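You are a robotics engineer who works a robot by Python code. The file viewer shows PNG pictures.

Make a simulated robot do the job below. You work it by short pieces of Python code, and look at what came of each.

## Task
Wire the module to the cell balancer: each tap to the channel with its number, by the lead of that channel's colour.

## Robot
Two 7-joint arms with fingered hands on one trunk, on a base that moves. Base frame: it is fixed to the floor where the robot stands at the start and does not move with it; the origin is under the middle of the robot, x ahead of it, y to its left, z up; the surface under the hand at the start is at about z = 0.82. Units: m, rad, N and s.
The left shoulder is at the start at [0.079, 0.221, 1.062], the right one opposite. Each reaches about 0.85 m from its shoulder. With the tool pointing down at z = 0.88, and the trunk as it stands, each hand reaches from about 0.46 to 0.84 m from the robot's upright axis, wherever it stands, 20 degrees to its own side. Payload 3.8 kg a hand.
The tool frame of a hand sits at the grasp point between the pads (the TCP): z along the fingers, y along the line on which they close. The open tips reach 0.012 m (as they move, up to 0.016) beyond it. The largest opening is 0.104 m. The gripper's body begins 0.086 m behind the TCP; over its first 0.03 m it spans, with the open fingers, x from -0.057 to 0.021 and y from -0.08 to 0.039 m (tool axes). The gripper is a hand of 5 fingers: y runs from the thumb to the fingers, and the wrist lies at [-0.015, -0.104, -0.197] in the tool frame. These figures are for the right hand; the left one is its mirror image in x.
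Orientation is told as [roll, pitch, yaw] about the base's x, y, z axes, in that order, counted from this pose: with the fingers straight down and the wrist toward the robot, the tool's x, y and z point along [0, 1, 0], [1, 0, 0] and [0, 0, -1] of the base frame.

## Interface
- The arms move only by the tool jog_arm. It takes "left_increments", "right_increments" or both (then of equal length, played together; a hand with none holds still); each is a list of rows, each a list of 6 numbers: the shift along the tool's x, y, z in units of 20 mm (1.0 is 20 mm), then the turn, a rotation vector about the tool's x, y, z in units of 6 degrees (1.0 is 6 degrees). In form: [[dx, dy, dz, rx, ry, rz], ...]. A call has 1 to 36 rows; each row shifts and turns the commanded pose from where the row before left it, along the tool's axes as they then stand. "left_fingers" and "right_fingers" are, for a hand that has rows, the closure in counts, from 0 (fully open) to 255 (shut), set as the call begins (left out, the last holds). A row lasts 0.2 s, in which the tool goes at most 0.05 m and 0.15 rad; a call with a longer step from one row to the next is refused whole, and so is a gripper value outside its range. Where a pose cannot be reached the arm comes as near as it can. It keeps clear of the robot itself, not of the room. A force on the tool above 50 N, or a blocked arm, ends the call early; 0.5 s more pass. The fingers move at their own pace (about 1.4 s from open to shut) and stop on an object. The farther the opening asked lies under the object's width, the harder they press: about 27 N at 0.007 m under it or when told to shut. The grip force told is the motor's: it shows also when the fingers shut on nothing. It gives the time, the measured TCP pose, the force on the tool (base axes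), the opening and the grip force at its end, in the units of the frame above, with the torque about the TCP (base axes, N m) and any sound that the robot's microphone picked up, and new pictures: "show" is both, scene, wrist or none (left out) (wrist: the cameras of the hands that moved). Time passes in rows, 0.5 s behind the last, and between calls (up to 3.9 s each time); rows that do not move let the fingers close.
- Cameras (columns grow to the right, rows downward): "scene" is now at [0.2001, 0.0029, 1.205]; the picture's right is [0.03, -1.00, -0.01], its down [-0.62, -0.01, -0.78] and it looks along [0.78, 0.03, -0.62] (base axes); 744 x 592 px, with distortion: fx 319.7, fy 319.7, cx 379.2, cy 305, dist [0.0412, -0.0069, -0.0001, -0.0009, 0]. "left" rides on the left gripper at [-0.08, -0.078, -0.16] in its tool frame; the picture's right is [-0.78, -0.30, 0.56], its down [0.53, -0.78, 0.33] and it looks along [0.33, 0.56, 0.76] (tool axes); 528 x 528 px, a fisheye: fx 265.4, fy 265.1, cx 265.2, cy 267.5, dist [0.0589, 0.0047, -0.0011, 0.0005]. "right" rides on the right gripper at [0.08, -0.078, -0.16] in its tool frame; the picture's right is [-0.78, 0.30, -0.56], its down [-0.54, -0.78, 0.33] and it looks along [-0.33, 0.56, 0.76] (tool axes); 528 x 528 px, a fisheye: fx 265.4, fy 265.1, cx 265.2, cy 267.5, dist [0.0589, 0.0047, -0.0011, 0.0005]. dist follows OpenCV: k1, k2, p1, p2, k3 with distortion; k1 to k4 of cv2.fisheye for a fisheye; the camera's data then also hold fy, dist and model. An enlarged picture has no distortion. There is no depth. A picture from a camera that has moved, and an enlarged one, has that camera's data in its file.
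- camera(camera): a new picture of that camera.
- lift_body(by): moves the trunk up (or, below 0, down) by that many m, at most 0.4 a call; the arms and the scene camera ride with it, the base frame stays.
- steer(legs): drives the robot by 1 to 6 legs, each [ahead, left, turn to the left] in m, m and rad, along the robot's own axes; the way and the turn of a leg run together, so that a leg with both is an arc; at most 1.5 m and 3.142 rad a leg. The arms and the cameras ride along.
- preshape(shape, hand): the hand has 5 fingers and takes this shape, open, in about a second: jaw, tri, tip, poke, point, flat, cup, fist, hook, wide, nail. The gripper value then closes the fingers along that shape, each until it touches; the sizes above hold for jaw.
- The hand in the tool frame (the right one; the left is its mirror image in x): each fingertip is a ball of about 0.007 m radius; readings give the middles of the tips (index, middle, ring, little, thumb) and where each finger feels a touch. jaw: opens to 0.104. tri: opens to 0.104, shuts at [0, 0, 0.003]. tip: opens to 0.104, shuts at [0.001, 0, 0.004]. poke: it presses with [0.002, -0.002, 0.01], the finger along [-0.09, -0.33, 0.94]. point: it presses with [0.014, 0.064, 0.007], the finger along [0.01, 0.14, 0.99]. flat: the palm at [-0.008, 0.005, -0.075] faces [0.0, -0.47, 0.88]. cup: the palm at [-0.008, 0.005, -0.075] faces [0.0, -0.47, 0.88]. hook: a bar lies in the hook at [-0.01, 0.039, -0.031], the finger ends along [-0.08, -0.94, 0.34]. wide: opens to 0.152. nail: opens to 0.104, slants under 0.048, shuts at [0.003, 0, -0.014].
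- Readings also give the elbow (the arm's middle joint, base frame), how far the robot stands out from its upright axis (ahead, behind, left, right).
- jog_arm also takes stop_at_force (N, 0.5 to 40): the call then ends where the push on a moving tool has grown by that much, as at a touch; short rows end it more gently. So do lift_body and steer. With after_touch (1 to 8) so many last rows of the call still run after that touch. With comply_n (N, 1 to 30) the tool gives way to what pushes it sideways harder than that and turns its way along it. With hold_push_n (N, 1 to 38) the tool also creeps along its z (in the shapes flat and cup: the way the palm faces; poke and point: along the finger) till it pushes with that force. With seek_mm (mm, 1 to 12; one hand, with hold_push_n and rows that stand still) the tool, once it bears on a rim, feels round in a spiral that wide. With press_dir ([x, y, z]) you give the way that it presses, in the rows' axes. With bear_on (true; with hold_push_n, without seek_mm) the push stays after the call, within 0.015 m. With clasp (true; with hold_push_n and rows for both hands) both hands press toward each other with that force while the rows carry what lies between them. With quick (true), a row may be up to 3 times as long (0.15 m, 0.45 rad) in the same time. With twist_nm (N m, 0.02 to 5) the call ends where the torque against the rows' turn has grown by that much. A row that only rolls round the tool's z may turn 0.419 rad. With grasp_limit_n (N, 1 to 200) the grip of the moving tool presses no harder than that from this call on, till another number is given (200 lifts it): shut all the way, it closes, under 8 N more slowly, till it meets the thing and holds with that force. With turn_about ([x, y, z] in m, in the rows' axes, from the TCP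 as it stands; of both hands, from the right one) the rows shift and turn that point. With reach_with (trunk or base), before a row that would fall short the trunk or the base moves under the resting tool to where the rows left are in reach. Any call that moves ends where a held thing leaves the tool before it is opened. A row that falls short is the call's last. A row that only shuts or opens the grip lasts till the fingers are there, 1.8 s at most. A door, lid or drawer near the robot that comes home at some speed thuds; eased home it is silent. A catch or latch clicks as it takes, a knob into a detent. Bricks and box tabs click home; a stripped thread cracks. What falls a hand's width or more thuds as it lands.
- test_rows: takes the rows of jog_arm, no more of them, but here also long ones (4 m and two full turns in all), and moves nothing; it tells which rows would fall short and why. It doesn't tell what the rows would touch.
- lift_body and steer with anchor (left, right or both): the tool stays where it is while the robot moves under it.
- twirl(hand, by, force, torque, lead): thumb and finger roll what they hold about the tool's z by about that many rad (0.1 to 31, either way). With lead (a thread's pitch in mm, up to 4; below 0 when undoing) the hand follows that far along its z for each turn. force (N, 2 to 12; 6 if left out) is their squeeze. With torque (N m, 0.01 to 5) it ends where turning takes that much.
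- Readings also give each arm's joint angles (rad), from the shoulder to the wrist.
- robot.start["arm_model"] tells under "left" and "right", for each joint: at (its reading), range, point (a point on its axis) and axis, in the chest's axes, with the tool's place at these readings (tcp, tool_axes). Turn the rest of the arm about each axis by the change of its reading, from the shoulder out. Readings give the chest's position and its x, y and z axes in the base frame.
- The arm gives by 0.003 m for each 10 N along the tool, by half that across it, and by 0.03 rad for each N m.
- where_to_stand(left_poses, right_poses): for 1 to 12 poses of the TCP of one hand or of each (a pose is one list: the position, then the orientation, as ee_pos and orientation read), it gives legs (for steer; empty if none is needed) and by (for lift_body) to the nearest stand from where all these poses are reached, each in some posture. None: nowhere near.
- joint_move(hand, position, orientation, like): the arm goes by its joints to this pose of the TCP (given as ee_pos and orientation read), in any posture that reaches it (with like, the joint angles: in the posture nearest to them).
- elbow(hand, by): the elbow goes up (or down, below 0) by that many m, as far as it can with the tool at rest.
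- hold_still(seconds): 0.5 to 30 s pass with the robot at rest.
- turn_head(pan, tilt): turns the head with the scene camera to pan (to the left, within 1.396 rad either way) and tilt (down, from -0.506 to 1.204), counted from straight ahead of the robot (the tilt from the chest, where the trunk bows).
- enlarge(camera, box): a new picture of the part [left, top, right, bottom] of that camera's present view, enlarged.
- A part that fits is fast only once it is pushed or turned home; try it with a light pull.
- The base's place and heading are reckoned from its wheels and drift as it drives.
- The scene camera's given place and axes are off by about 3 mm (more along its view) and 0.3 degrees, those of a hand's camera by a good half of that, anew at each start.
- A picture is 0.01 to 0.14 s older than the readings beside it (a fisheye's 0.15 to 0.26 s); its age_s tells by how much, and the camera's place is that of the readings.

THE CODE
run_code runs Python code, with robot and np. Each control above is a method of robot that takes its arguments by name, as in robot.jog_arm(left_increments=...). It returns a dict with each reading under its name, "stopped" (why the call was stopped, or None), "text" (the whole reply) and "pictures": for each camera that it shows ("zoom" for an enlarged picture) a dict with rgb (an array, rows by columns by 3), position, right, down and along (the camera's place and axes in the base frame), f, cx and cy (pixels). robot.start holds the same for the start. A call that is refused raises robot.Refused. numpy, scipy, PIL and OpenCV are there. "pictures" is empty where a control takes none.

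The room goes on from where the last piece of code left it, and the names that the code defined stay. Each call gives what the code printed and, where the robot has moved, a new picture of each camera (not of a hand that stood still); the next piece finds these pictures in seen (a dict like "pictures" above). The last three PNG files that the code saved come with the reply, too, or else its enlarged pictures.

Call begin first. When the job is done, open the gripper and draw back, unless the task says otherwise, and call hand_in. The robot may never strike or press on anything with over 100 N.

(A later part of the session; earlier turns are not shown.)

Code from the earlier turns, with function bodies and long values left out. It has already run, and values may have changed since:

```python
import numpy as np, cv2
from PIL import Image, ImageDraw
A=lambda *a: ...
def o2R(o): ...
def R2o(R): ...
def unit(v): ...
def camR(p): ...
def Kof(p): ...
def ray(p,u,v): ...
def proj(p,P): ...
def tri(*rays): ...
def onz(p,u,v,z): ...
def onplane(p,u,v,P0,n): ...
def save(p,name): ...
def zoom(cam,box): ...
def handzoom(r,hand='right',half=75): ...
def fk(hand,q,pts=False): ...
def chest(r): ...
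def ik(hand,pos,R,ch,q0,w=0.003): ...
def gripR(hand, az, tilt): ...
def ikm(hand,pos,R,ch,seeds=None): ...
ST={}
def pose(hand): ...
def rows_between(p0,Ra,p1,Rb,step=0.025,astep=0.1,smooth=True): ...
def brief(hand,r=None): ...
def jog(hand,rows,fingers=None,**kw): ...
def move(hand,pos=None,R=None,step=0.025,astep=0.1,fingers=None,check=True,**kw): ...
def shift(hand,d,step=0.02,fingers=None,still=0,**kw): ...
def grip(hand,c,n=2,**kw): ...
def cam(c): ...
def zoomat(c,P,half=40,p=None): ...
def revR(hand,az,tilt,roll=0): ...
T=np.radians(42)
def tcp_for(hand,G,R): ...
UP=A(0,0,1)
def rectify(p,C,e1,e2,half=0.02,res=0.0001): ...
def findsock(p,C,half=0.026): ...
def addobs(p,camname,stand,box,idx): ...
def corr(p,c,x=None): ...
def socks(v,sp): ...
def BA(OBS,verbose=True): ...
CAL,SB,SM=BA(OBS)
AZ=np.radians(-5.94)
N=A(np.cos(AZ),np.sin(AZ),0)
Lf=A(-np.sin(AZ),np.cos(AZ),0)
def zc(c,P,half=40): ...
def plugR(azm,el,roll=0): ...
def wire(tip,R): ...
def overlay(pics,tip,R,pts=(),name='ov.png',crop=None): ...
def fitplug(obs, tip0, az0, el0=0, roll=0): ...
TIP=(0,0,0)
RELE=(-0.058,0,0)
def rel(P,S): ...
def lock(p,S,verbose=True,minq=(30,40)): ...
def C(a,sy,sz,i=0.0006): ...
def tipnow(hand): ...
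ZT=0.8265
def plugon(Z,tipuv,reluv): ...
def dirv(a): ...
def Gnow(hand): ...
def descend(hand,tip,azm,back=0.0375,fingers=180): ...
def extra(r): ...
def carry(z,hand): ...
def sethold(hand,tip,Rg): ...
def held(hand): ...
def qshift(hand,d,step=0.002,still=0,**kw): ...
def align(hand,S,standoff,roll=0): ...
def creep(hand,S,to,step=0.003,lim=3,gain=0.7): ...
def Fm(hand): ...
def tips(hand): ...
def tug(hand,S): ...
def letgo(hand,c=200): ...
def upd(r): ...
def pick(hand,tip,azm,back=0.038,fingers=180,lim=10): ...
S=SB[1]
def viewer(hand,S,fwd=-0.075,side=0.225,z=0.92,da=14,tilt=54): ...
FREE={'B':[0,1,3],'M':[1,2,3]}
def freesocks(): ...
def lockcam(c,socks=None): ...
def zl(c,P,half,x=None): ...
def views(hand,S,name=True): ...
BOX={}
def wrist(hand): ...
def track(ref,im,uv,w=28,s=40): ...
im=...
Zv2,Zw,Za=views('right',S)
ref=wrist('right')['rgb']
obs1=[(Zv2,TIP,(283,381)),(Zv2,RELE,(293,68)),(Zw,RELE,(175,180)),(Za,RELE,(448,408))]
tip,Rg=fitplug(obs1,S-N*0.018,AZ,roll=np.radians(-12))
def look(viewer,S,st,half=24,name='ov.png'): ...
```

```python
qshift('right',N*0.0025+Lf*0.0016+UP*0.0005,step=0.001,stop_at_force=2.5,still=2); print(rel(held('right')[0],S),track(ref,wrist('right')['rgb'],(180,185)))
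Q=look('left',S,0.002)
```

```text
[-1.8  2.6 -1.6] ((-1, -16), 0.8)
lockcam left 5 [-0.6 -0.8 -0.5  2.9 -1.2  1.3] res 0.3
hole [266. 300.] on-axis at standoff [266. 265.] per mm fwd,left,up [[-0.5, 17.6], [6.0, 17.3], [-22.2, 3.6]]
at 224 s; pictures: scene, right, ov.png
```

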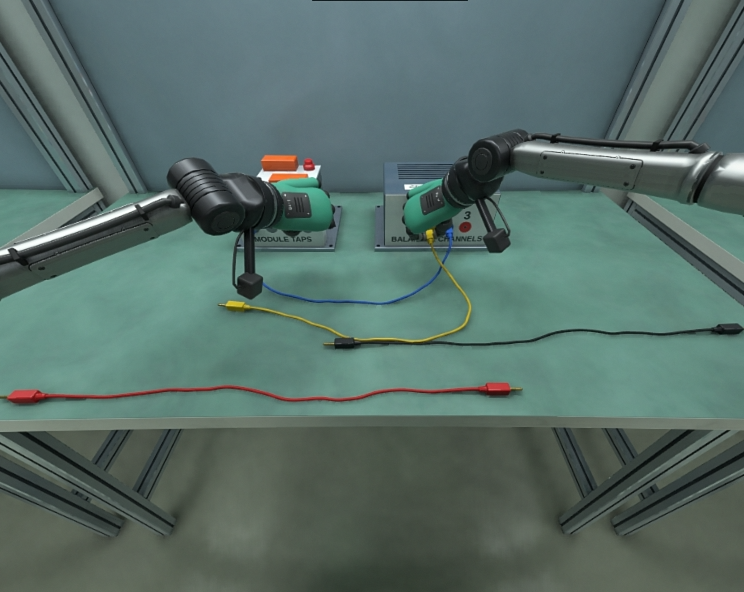

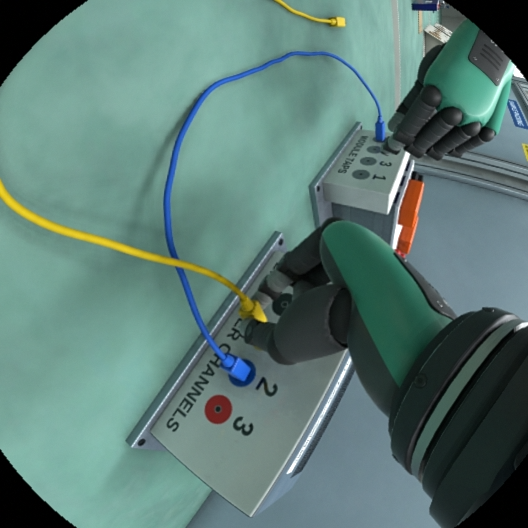

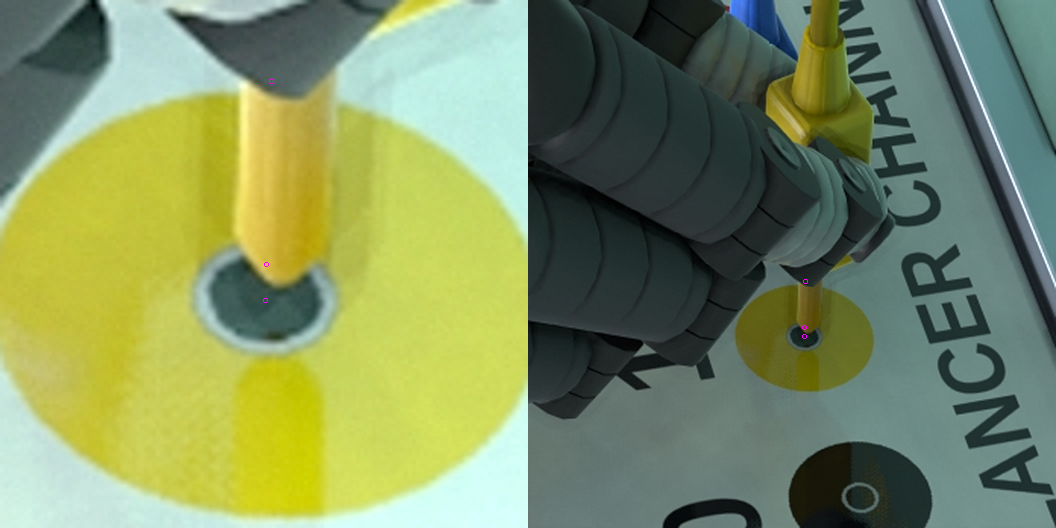

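```python
def enter(hand,S,dl=0,du=0,d=0.008):
    p0,Ra=pose(hand)
    rows=rows_between(p0,Ra,p0+Lf*dl+UP*du+N*0.0003,Ra,0.001,smooth=False)+rows_between(p0,Ra,p0+N*d,Ra,0.0008,smooth=False)+[[0]*6]*3
    r=jog(hand,rows,stop_at_force=3.5); print(rel(held(hand)[0],S),Fm(hand),tips(hand))
enter('right',S,-0.0004,0.0004)
Q=look('left',S,0.0)
```

```text
[ 5.5  0.4 -1. ] [-1.9 -0.2 -0.3] ([0.0004, 0.0106, 0.0037], [0.0013, -0.0114, 0.0038], 10.6)
lockcam left 4 [-0.5 -0.8 -0.3  2.7 -1.   1.2] res 0.3
hole [264. 302.] on-axis at standoff [264. 302.] per mm fwd,left,up [[-0.5, 17.6], [6.0, 17.3], [-22.2, 3.6]]
at 227 s; pictures: scene, right, ov.png
```

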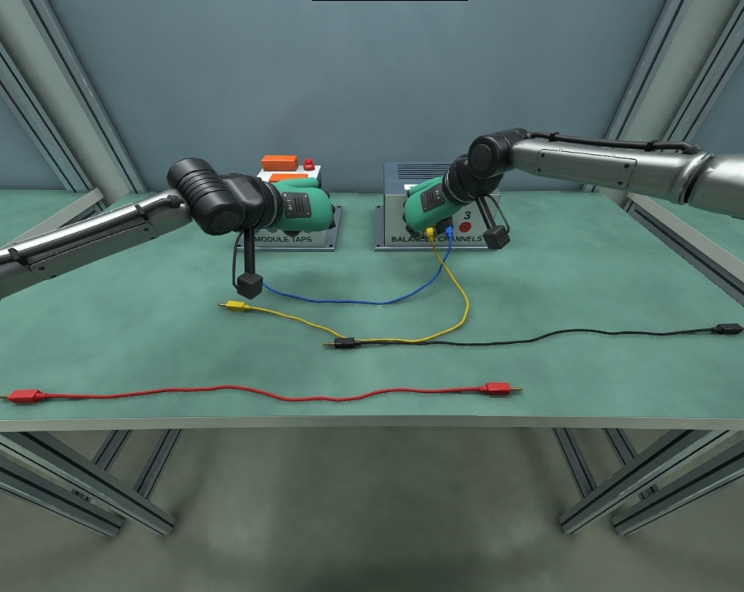

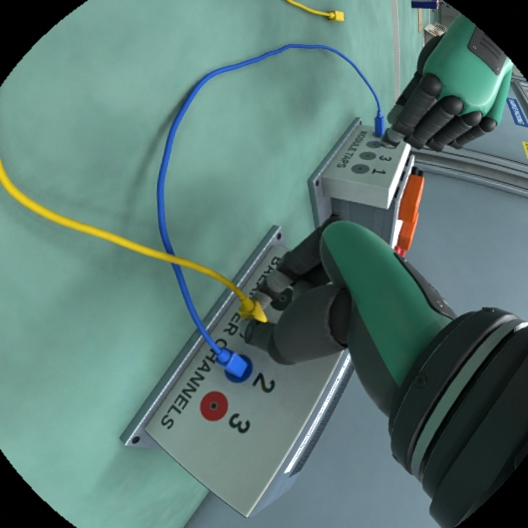

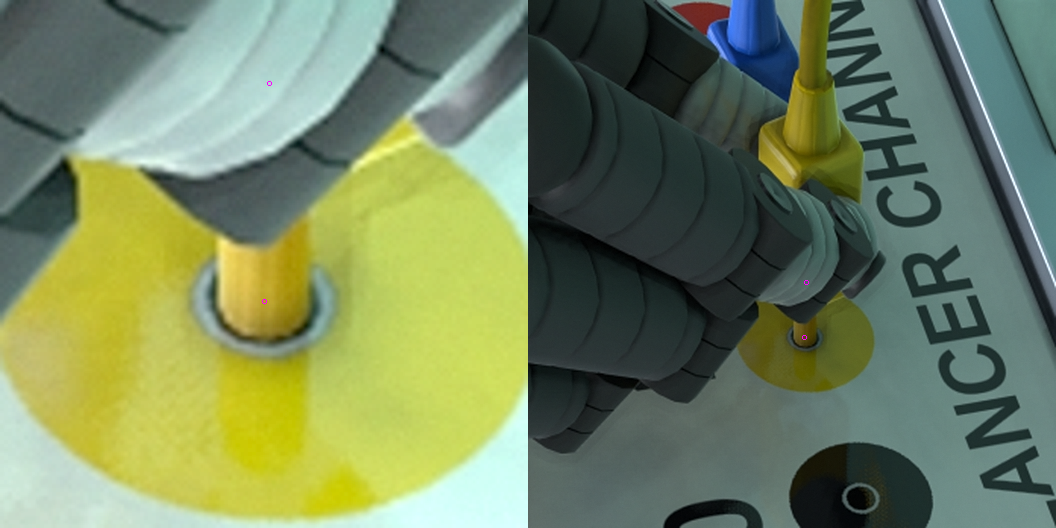

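```python
def home(hand,S,lim=20):
    snapped=False
    for i in range(12):
        e=rel(held(hand)[0],S); f=Fm(hand); d=0.005 if e[0]<10 else 0.002
        side=np.clip((Lf*f[1]+UP*f[2])*0.00012,-0.0004,0.0004)
        r=qshift(hand,N*d+side,step=0.001,stop_at_force=9,still=3,**(dict(fingers=255,grasp_limit_n=lim) if i==0 else {}))
        print(rel(held(hand)[0],S),Fm(hand),tips(hand),[k for k,t in enumerate(ST.get(hand+'_touch') or []) if t])
        if snapped and Fm(hand)[0]<-8: break
        if 'snap' in r['text']: snapped=True
        if r['stopped'] or Fm(hand)[0]<-14 or rel(held(hand)[0],S)[0]>21.5: break
    return snapped
print(home('right',S))
Zw=zc('right',pose('right')[0]+N*0.01,55); Za=zc('scene',S-N*0.03,25)
```

```text
[10.1  1.2 -1. ] [-3.3 -0.1 -0.2] ([0.0007, 0.0101, 0.0041], [0.0013, -0.0114, 0.0038], 19.7) [0, 4]
[10.7  0.7 -0.9] [-4.   0.2 -0.7] ([0.0007, 0.0101, 0.0041], [0.0013, -0.0114, 0.0038], 19.5) [0, 4]
[13.5  0.4 -1.1] [-5.8 -0.7 -0.6] ([0.0007, 0.0101, 0.0041], [0.0013, -0.0114, 0.0038], 20.3) [0, 4]
[13.9  0.6 -0.9] [-7.5 -1.  -1.1] ([0.0007, 0.0101, 0.0041], [0.0013, -0.0114, 0.0038], 20.0) [0, 4]
[16.3  2.1 -1.6] [-10.4  -0.7  -1.1] ([0.0012, 0.0091, 0.0042], [0.0023, -0.0136, 0.0026], 20.1) [0, 4]
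[16.5  1.  -0.9] [-11.3  -0.3  -1.4] ([0.0012, 0.0092, 0.0042], [0.0012, -0.0123, 0.0029], 19.8) [0, 4]
  >> heard: snap
[19.1  1.8 -0.4] [-8.2 -0.3 -0.4] ([0.0011, 0.0097, 0.0037], [0.0012, -0.0123, 0.0029], 19.7) [0, 4]
[19.4  1.7 -0.6] [-11.1  -0.4  -0.3] ([0.0011, 0.0097, 0.0037], [0.0012, -0.0123, 0.0029], 19.7) [0, 4]
True
at 239 s; pictures: scene, right, 481_zoom.png, 483_zoom.png
```

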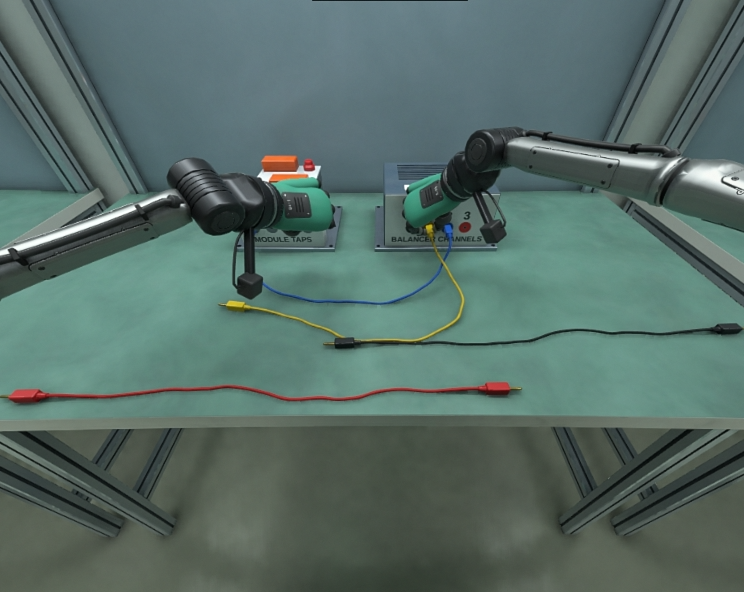

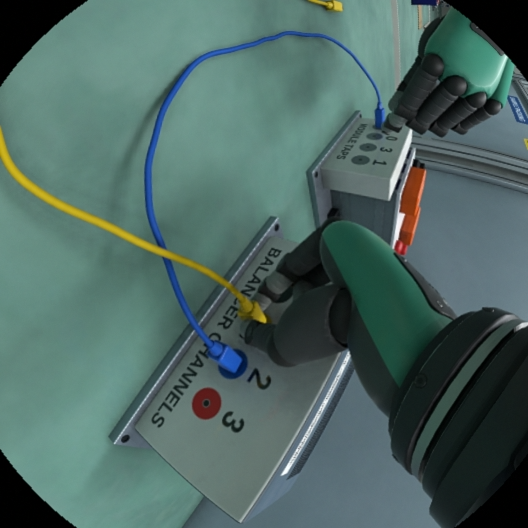

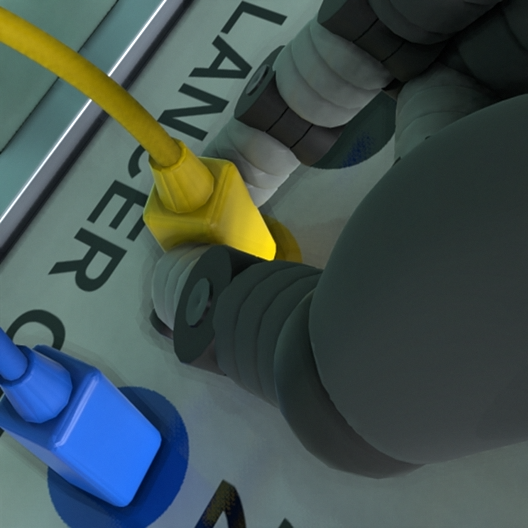

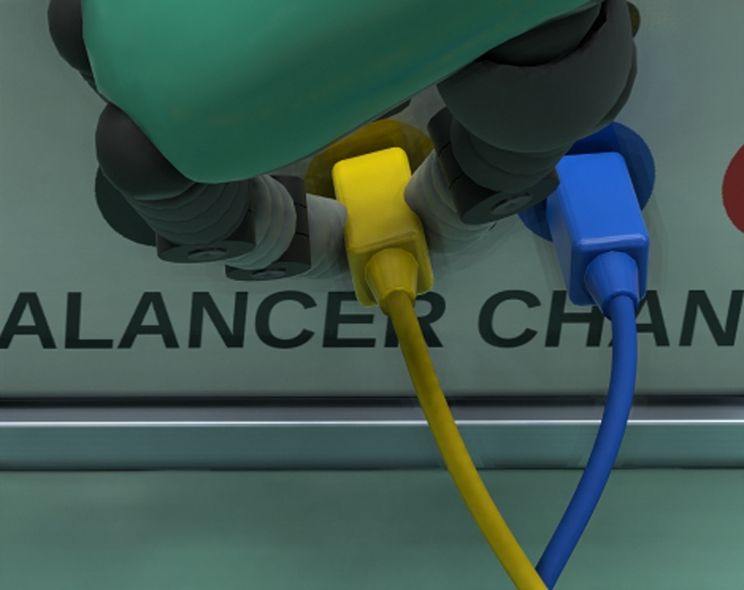

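```python
def letgo(hand,c=206,lean=0):
    jog(hand,[[0]*6]*4,c); print('open',ST[hand+'_opening'],tips(hand),Fm(hand),ST.get(hand+'_touch'))
    qshift(hand,UP*0.018-N*0.008+Lf*0.018*lean,step=0.003,stop_at_force=5); print(ST[hand+'_wrist_force'],ST.get(hand+'_touch'))
    qshift(hand,UP*0.05-N*0.04,step=0.012)
tug('right',S); letgo('right',206,0.2)
FREE['B']=[0,3]
Zv=zl('left',S-N*0.015,26); Za=zl('scene',S-N*0.015,25)
overlay([Zv,Za],S+N*0.018,plugR(AZ,0,np.radians(-12)))
```

```text
pull [17.1  0.4 -1. ] [ 3.2 -1.3  0.2]
reseat [21.   2.3 -1.1] [-2.6 -0.5 -1.2]
open 0.0188 ([0.0004, 0.0165, 0.0039], [-0.0006, -0.0186, 0.0032], 0.2) [-1.  -0.4 -0.4] None
[-0.1, -0.2, -0.5] None
lockcam left 5 [ 0.1 -1.   1.1  0.8  1.2  1.3] res 1.0
lockcam scene 2 [-0.  -0.   0.   0.  -0.2  0.1] res 0.1
at 255 s; pictures: scene, right, ov.png
```

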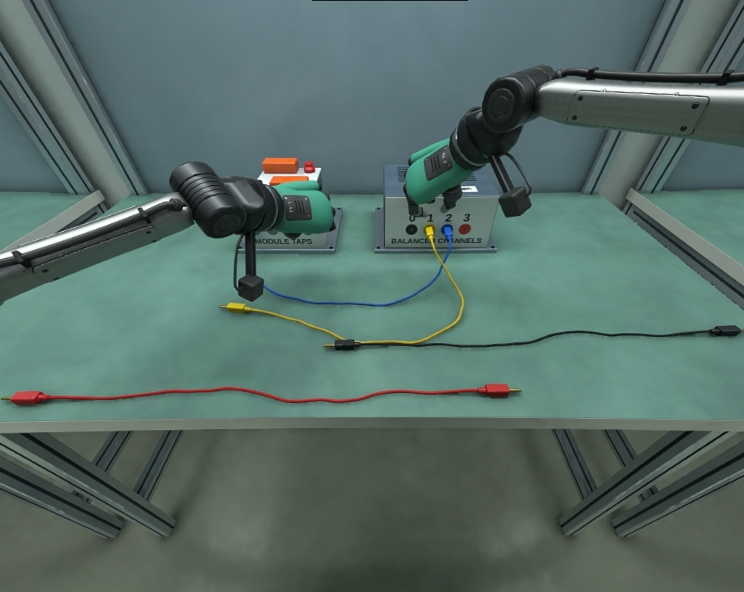

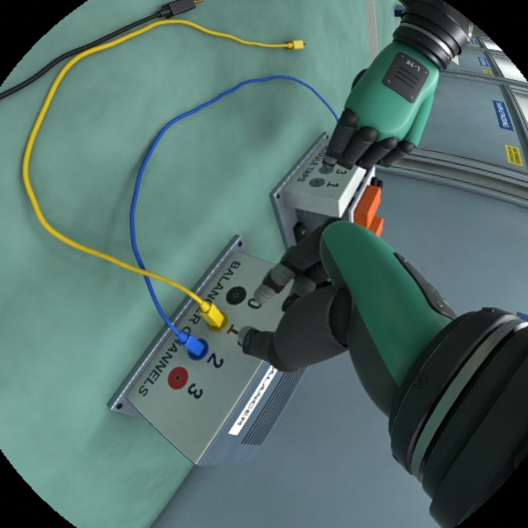

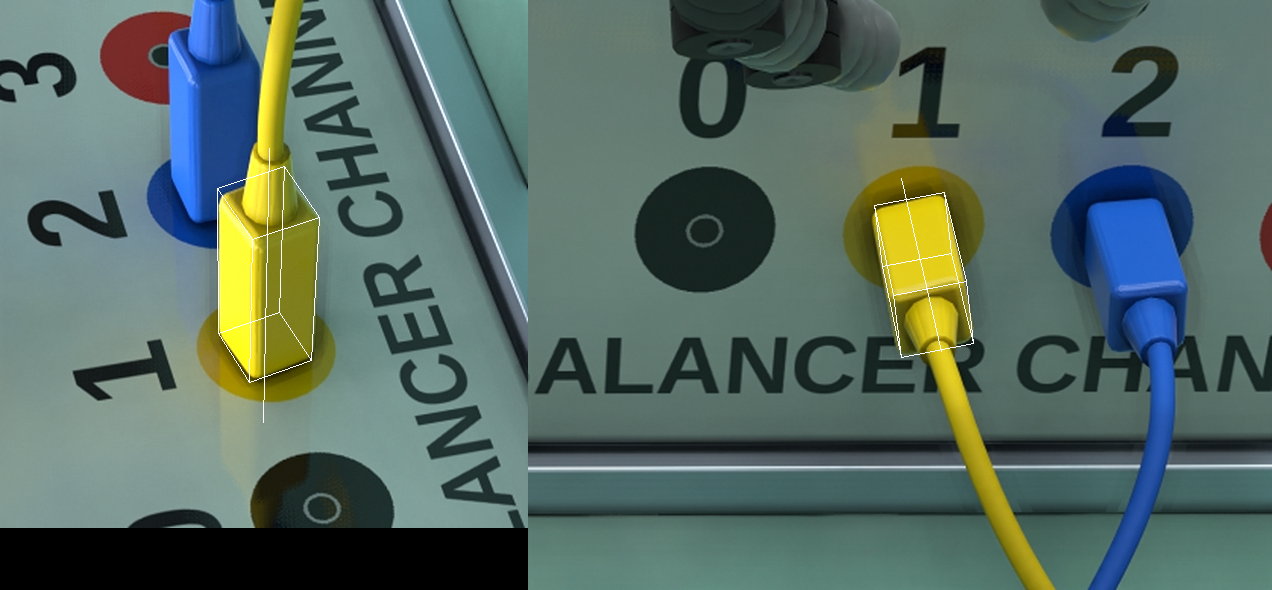

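```python
move('left',[0.76,0.08,0.99],revR('left',np.radians(30),T),fingers=180)
move('left',[0.72,0.16,0.96],revR('left',np.radians(75),T))
p=corr(cam('scene'),'scene'); P=onz(p,236,306,ZT); print(P)
Za=zl('scene',P,22)
```

```text
moved left [0.7608 0.08   0.9891] err mm [ 0.8  0.  -0.9] deg [ 0.1  0.2 -0.2] F [-0.3, -0.1, -0.2] 
  moved left [0.7189 0.1611 0.9614] err mm [-1.1  1.1  1.4] deg [-0.2 -0.2  0.2] F [-0.2, -0.5, -0.4] 
[0.7261 0.1216 0.8265]
lockcam scene 5 [-0.  -0.1  0.2  0.  -0.3  0.4] res 0.1
at 260 s; pictures: scene, left, 522_zoom.png, 523_zoom.png, 525_zoom.png
```

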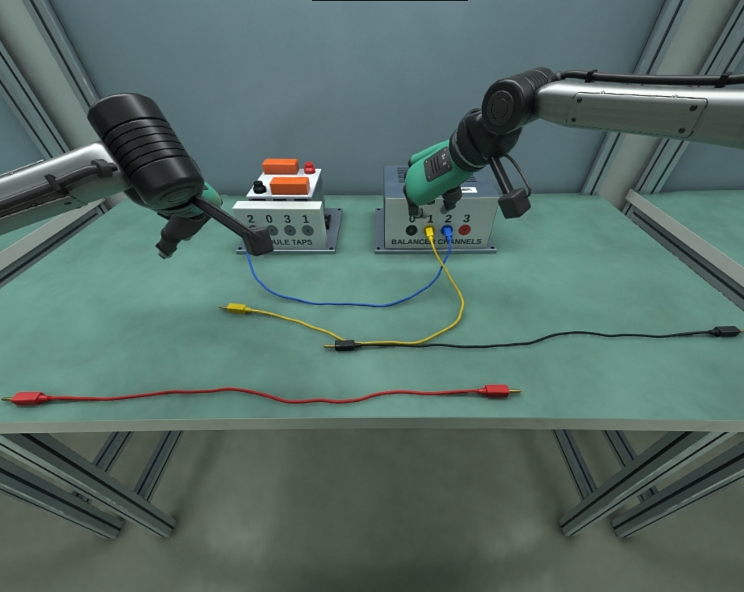

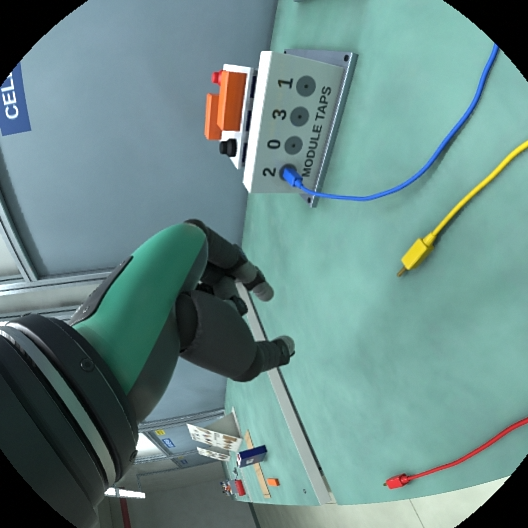

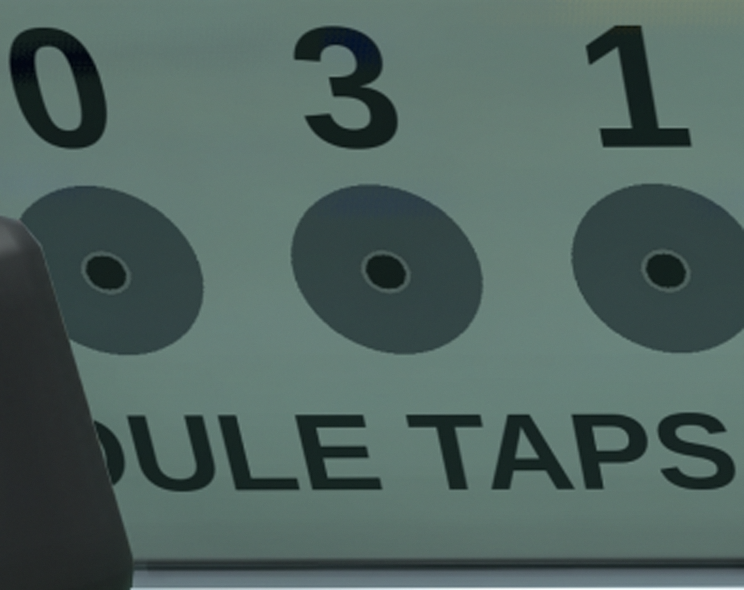

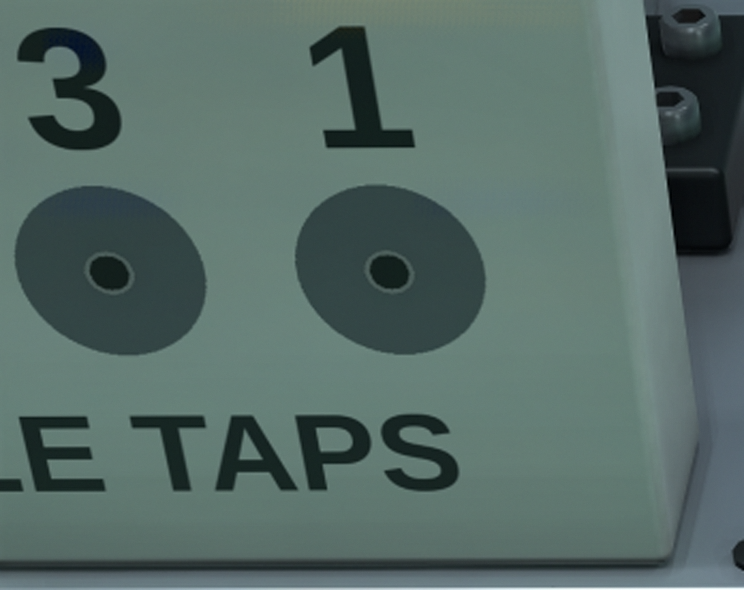

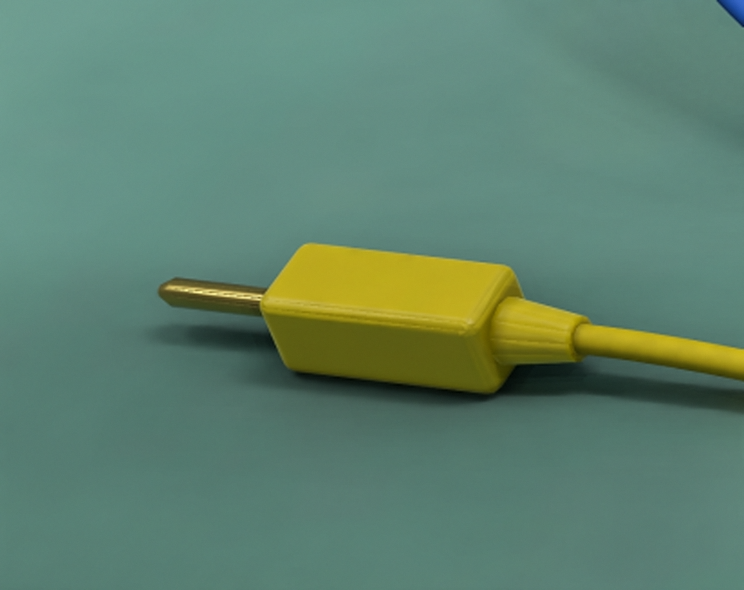

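```python
def hover(hand,tip,azm,back=0.038):
    Rp=revR(hand,azm,T); G=tip-dirv(azm)*back
    move(hand,tcp_for(hand,G+UP*0.09,Rp),Rp,fingers=180)
    move(hand,tcp_for(hand,G+UP*0.03,Rp),Rp,step=0.015)
    Zw=zc(hand,G,45); Za2=zc('scene',G+UP*0.01,28)
    overlay([Zw,Za2],tip,plugR(azm,0)); return Zw,Za2
tip,azm=plugon(Za,(159,291),(581,339))
Zw,Za2=hover('left',tip,azm)
```

```text
plug tip [0.7276 0.1503 0.8265] az 74.8 len 58.2
  moved left [0.716  0.1094 0.9166] err mm [-1.1 -2.1 -2.8] deg [-0.   0.3 -0.3] F [0.3, 0.5, 0.1] 
  moved left [0.7186 0.1135 0.8607] err mm [1.5 2.  1.3] deg [ 0.3 -0.3 -0.2] F [0.3, 0.0, -0.6]
at 263 s; pictures: scene, left, ov.png
```

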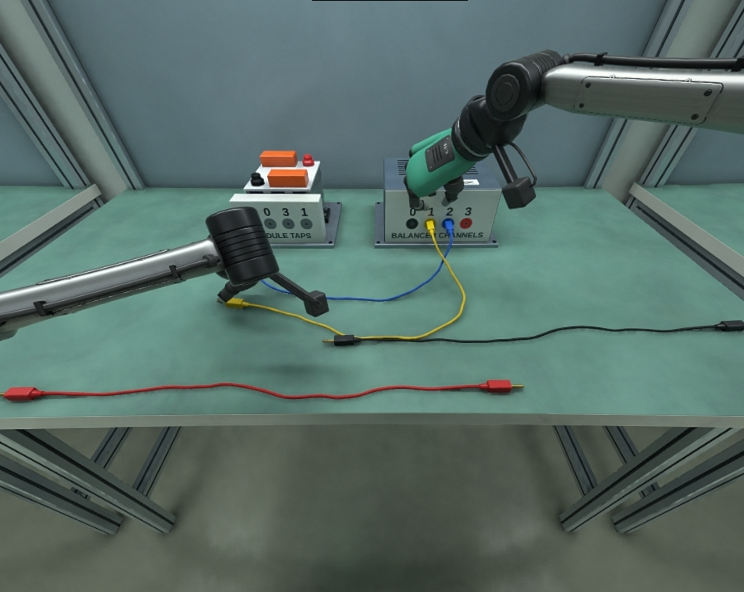

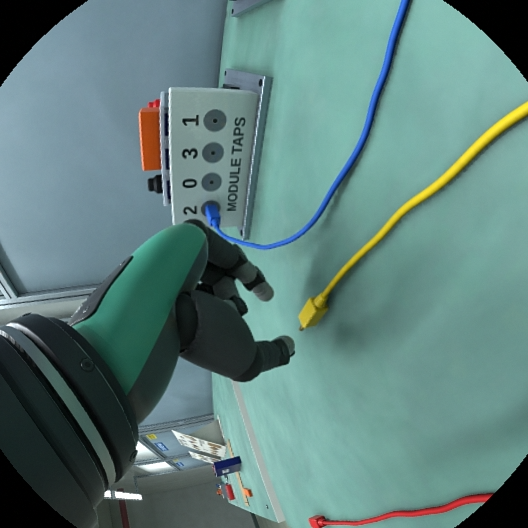

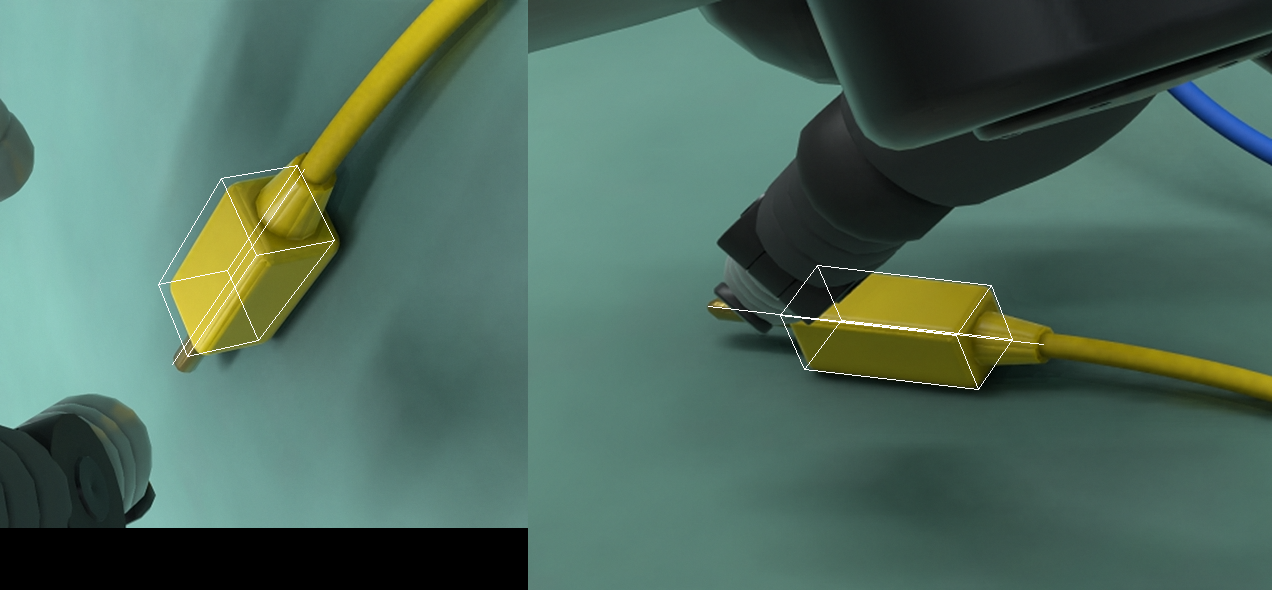

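```python
Zw,Zside=pick('left',tip,azm,lim=10)
```

```text
moved left [0.7174 0.1115 0.8448] err mm [ 0.3 -0.   1.4] deg [-0.1 -0.3  0.3] F [-0.4, 0.1, -1.0] 
left pos [0.7171, 0.1116, 0.8399] o [0.732, -0.005, -0.259] F [-0.3, 0.4, 0.3] T [0.04, 0.02, 0.03] open 0.0274 grip 0.1 stop None
  >> stopped in row 7 (left hand): the force on the tool changed by as much as was asked; the commanded pose now lies on the row's line, as far along as the tool got | STOP stopped in row 7 (left hand): the force on the tool changed by as much as was asked; the commanded pose now lies on the row's line, as far along as the tool got
left pos [0.7177, 0.1107, 0.8313] o [0.733, -0.002, -0.258] F [0.0, 0.3, 1.6] T [0.03, 0.04, 0.03] open 0.0285 grip 0.1 stop stopped in row 7 (left hand): the force on the tool changed by as much as was asked; the commanded pose now lies on the row's line, as far along as the tool got
G off: along -0.6 left -0.8 z 0.828356951429158
grip ([-0.0012, 0.0101, 0.0037], [-0.0001, -0.0142, 0.0029], 4.2) 0.0084 [ 0.1 -0.1  0.1]
lifted ([-0.0012, 0.0101, 0.0037], [-0.0001, -0.0142, 0.0029], 4.5) 0.0084 [0.3 0.2 0.4]
at 272 s; pictures: scene, left, a.png, b.png
```

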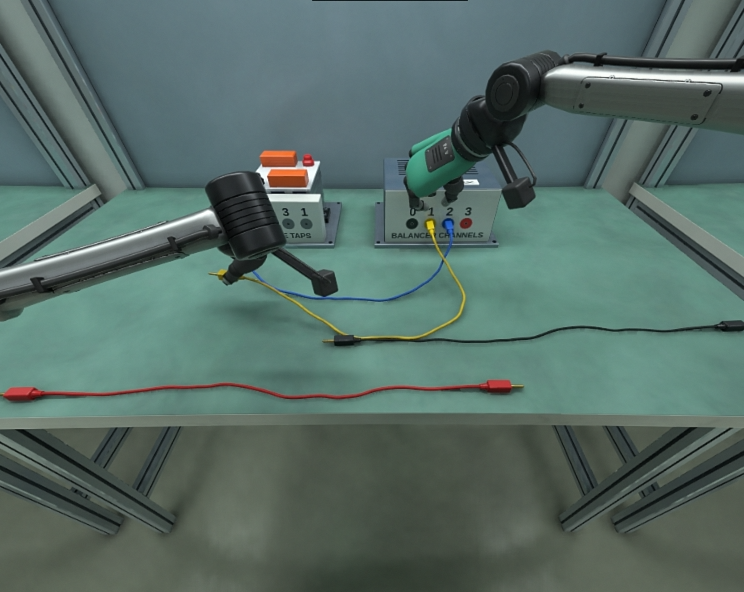

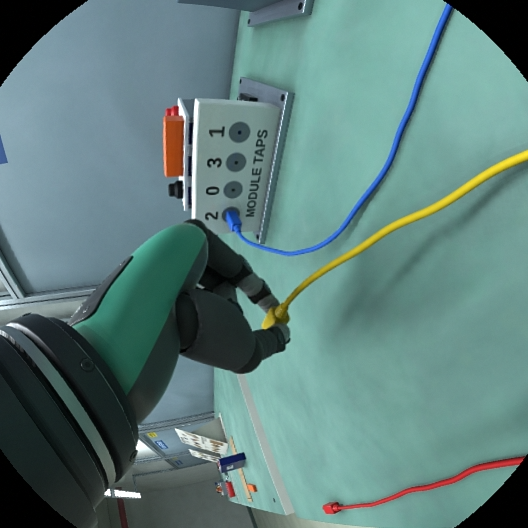

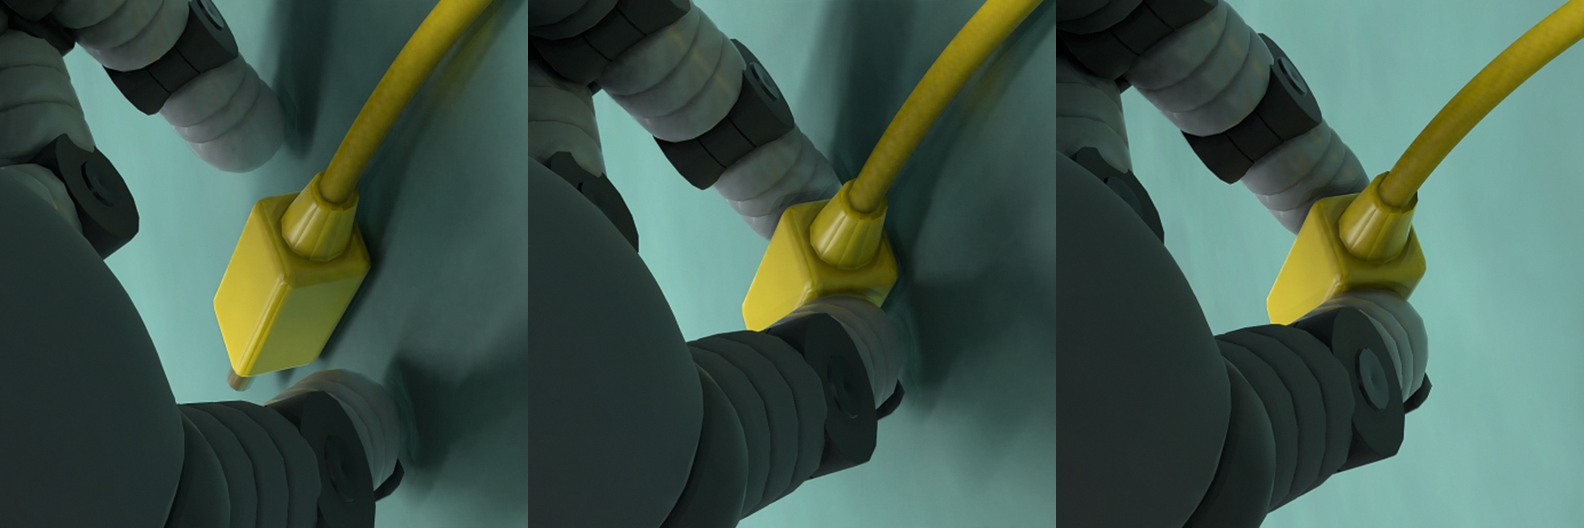

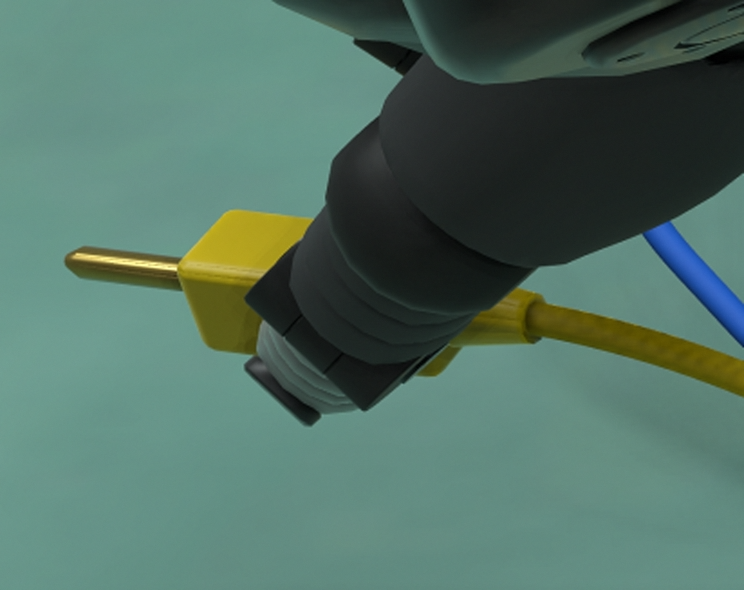

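```python
jog('left',[[0]*6]*2,255,grasp_limit_n=18); print(tips('left'))
S=SM[3]
viewer('right',S,z=0.925)
Rm=revR('left',np.radians(35),T)
move('left',tcp_for('left',A(0.79,0.06,0.915),Rm),Rm,step=0.012,astep=0.07); print(tips('left'))
Ri=revR('left',AZ,T)
move('left',tcp_for('left',S-N*0.058+UP*0.003,Ri),Ri,step=0.01,astep=0.07); print(tips('left'))
upd(robot.hold_still(seconds=2))
Zv,Zw,Za=views('left',S); ref=wrist('left')['rgb']
```

```text
([-0.0014, 0.0088, 0.0042], [-0.0001, -0.0142, 0.0029], 7.8)
  moved right [ 0.7914 -0.2142  0.9249] err mm [ 0.1  0.3 -0.1] deg [ 0.  -0.1 -0.1] F [0.6, 0.2, 0.2] 
  moved left [0.7888 0.0574 0.9183] err mm [ 0.5 -1.4  0.4] deg [-0.1  0.1 -0.3] F [-0.6, -0.2, 0.6] 
([-0.0014, 0.0088, 0.0042], [-0.0001, -0.0142, 0.0029], 8.2)
  moved left [0.8301 0.0086 0.8815] err mm [0.7 0.9 0.3] deg [ 0.1 -0.1  0.1] F [0.4, -0.6, 0.0] 
([-0.0014, 0.0088, 0.0042], [-0.0001, -0.0142, 0.0029], 7.7)
lockcam right 4 [ 0.2 -0.7  0.7 -0.4  0.1  0.5] res 0.8
lockcam left 3 [ 0.  -1.   1.2  2.   1.   1.1] res 0.4
lockcam scene 1 [-0.   0.   0.  -0.  -0.2 -0. ] res 0.0
at 284 s; pictures: scene, right, left, v.png, w.png, s.png
```

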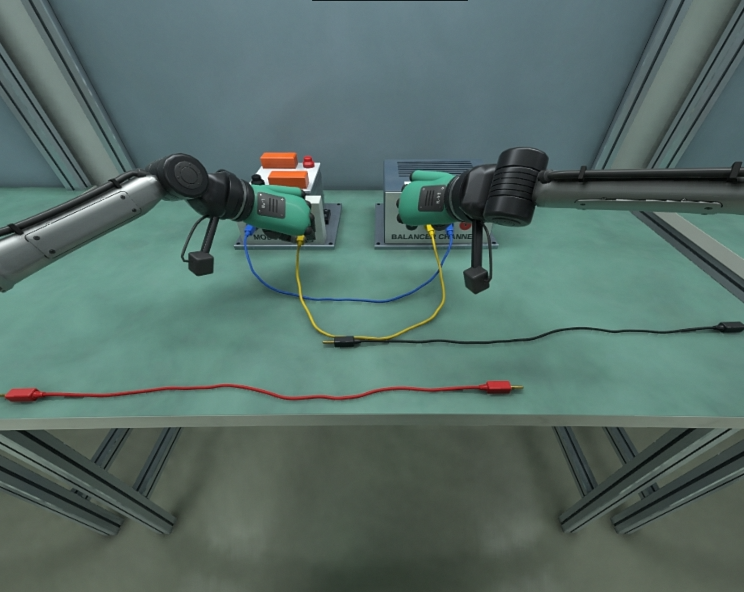

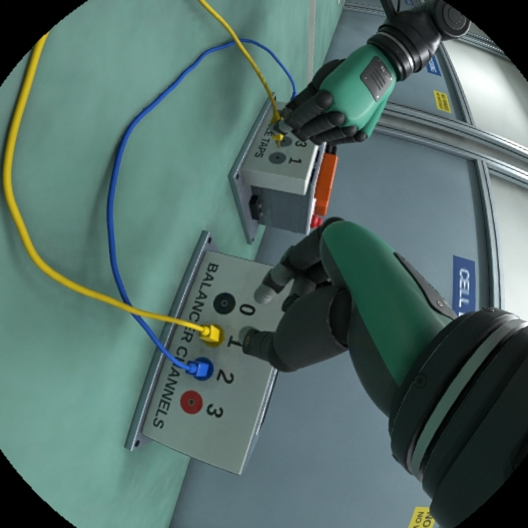

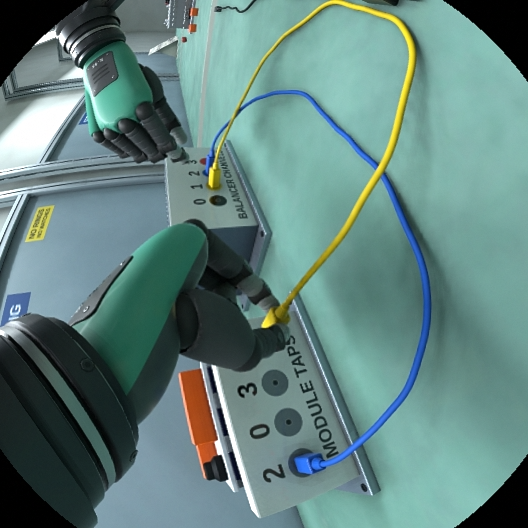

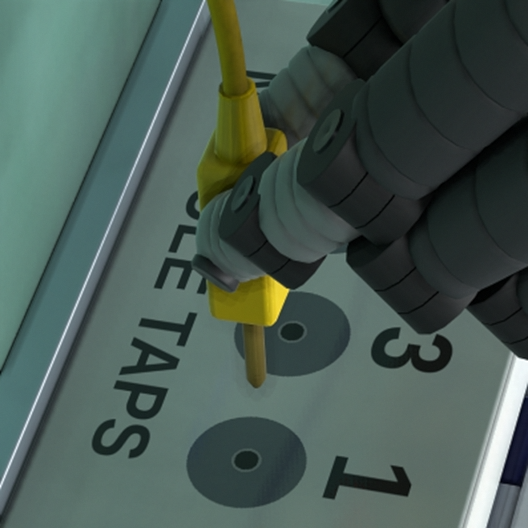

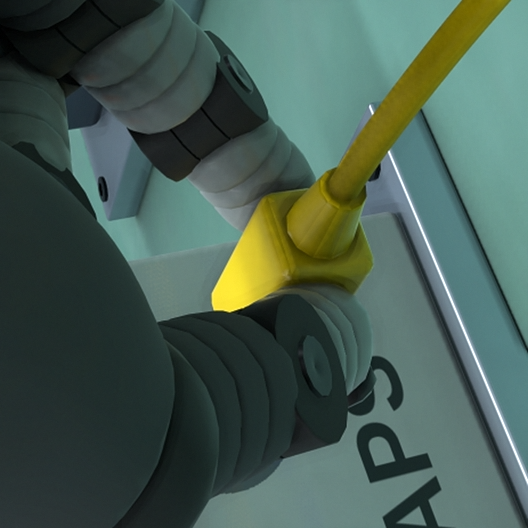

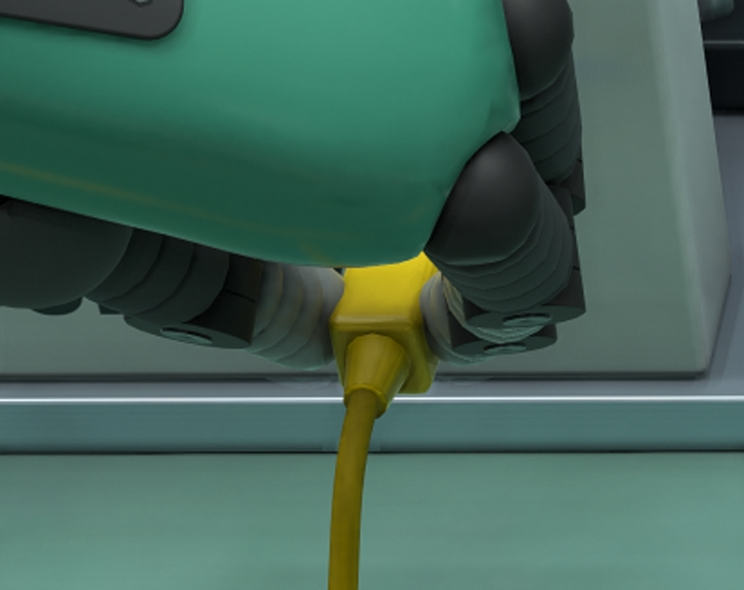

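```python
def approach(hand,S,obs,roll=0,ruv=None):
    o='left' if hand=='right' else 'right'
    tip,Rg=fitplug(obs,S-N*0.018,AZ,roll=roll); print(rel(tip,S)); sethold(hand,tip,Rg)
    align(hand,S,0.012)
    for i in range(2):
        qshift(hand,N*0.004,step=0.001,stop_at_force=2.5); print(rel(held(hand)[0],S),track(ref,wrist(hand)['rgb'],ruv))
    return look(o,S,0.004)
def foot(Q,S,tipuv,refuv):
    J=(proj(Q,[S+N*0.001,S+Lf*0.001,S+UP*0.001])-proj(Q,S)).T; t=np.array(tipuv,float); m=np.array(refuv,float)
    st=(m-t)@J[:,0]/(J[:,0]@J[:,0])/2; lu=np.linalg.solve(J[:,1:],t+J[:,0]*st-proj(Q,S)); print('standoff',round(st,1),'left,up',lu.round(2)); return st/1000,lu/1000
Q=approach('left',S,[(Zv,TIP,(257,387)),(Zv,RELE,(237,88)),(Zw,RELE,(343,189)),(Za,RELE,(364,402))],ruv=(338,200))
```

```text
fit tip [0.8708 0.0037 0.878 ] az -7.2 el 2.4 res [-0.  -0.  -1.7 -1.   0.7 -0.6 -0.2 -2.7]
[-18.6   0.2   2.8]
  moved left [0.8355 0.0064 0.8802] err mm [-1.4 -0.3 -0.6] deg [-0.3  0.1  0. ] F [-0.4, -0.1, -0.4] 
tip [-13.4  -0.4  -0.6] axis off deg [ 0. -0.]
[-10.    1.3  -1.6] ((1, -2), 0.96)
[-5.2  1.5 -0.5] ((1, -2), 0.96)
lockcam right 3 [ 0.1 -0.7  0.7 -0.3  0.1  0.5] res 0.9
hole [268. 300.] on-axis at standoff [265. 229.] per mm fwd,left,up [[0.7, 17.5], [6.0, -16.8], [21.7, 3.6]]
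at 288 s; pictures: scene, left, ov.png
```

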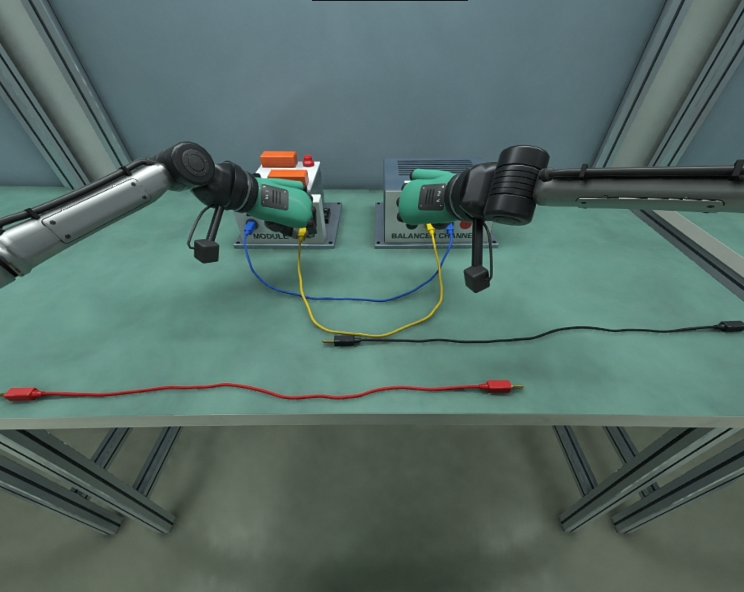

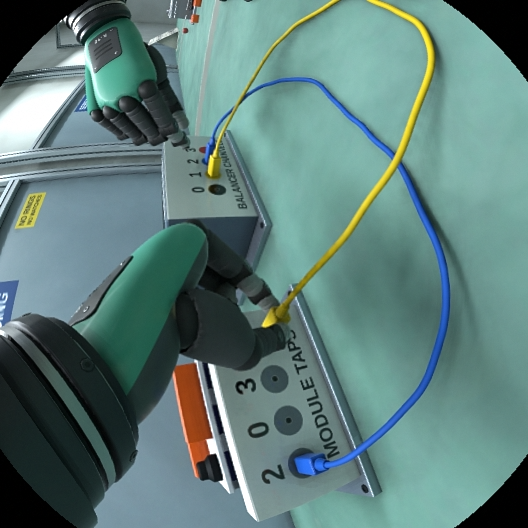

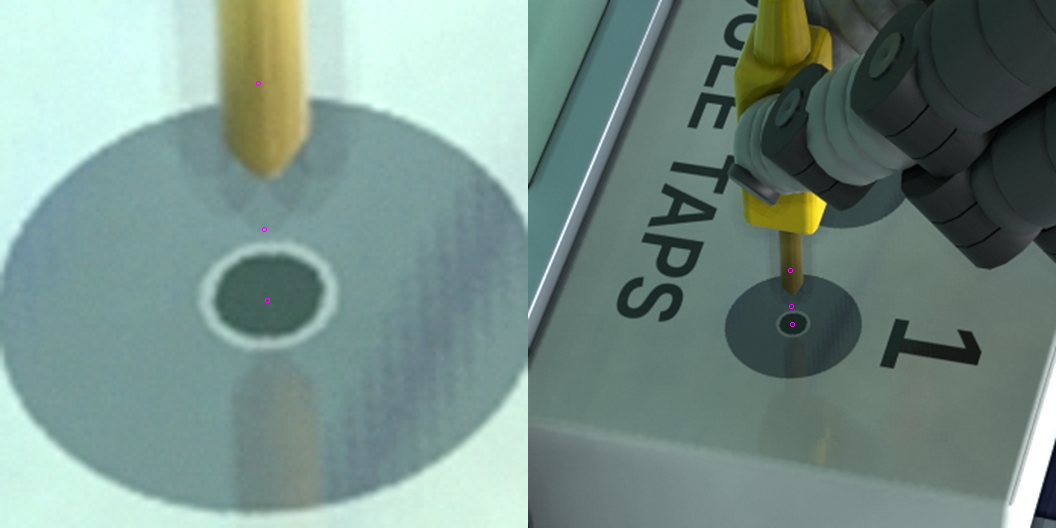

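```python
st,lu=foot(Q,S,(268,176),(273,356))
qshift('left',N*(st-0.002)-Lf*lu[0]-UP*lu[1],step=0.001,stop_at_force=2.5,still=2); print(rel(held('left')[0],S),track(ref,wrist('left')['rgb'],(338,200)))
Q=look('right',S,0.002)
```

```text
standoff 5.2 left,up [ 1.95 -0.36]
[-1.3 -0.1  1.8] ((0, -3), 0.98)
lockcam right 3 [ 0.2 -0.6  0.6 -0.1  0.2  0.5] res 0.7
hole [267. 303.] on-axis at standoff [265. 267.] per mm fwd,left,up [[0.7, 17.5], [6.0, -16.8], [21.7, 3.6]]
at 289 s; pictures: scene, left, ov.png
```

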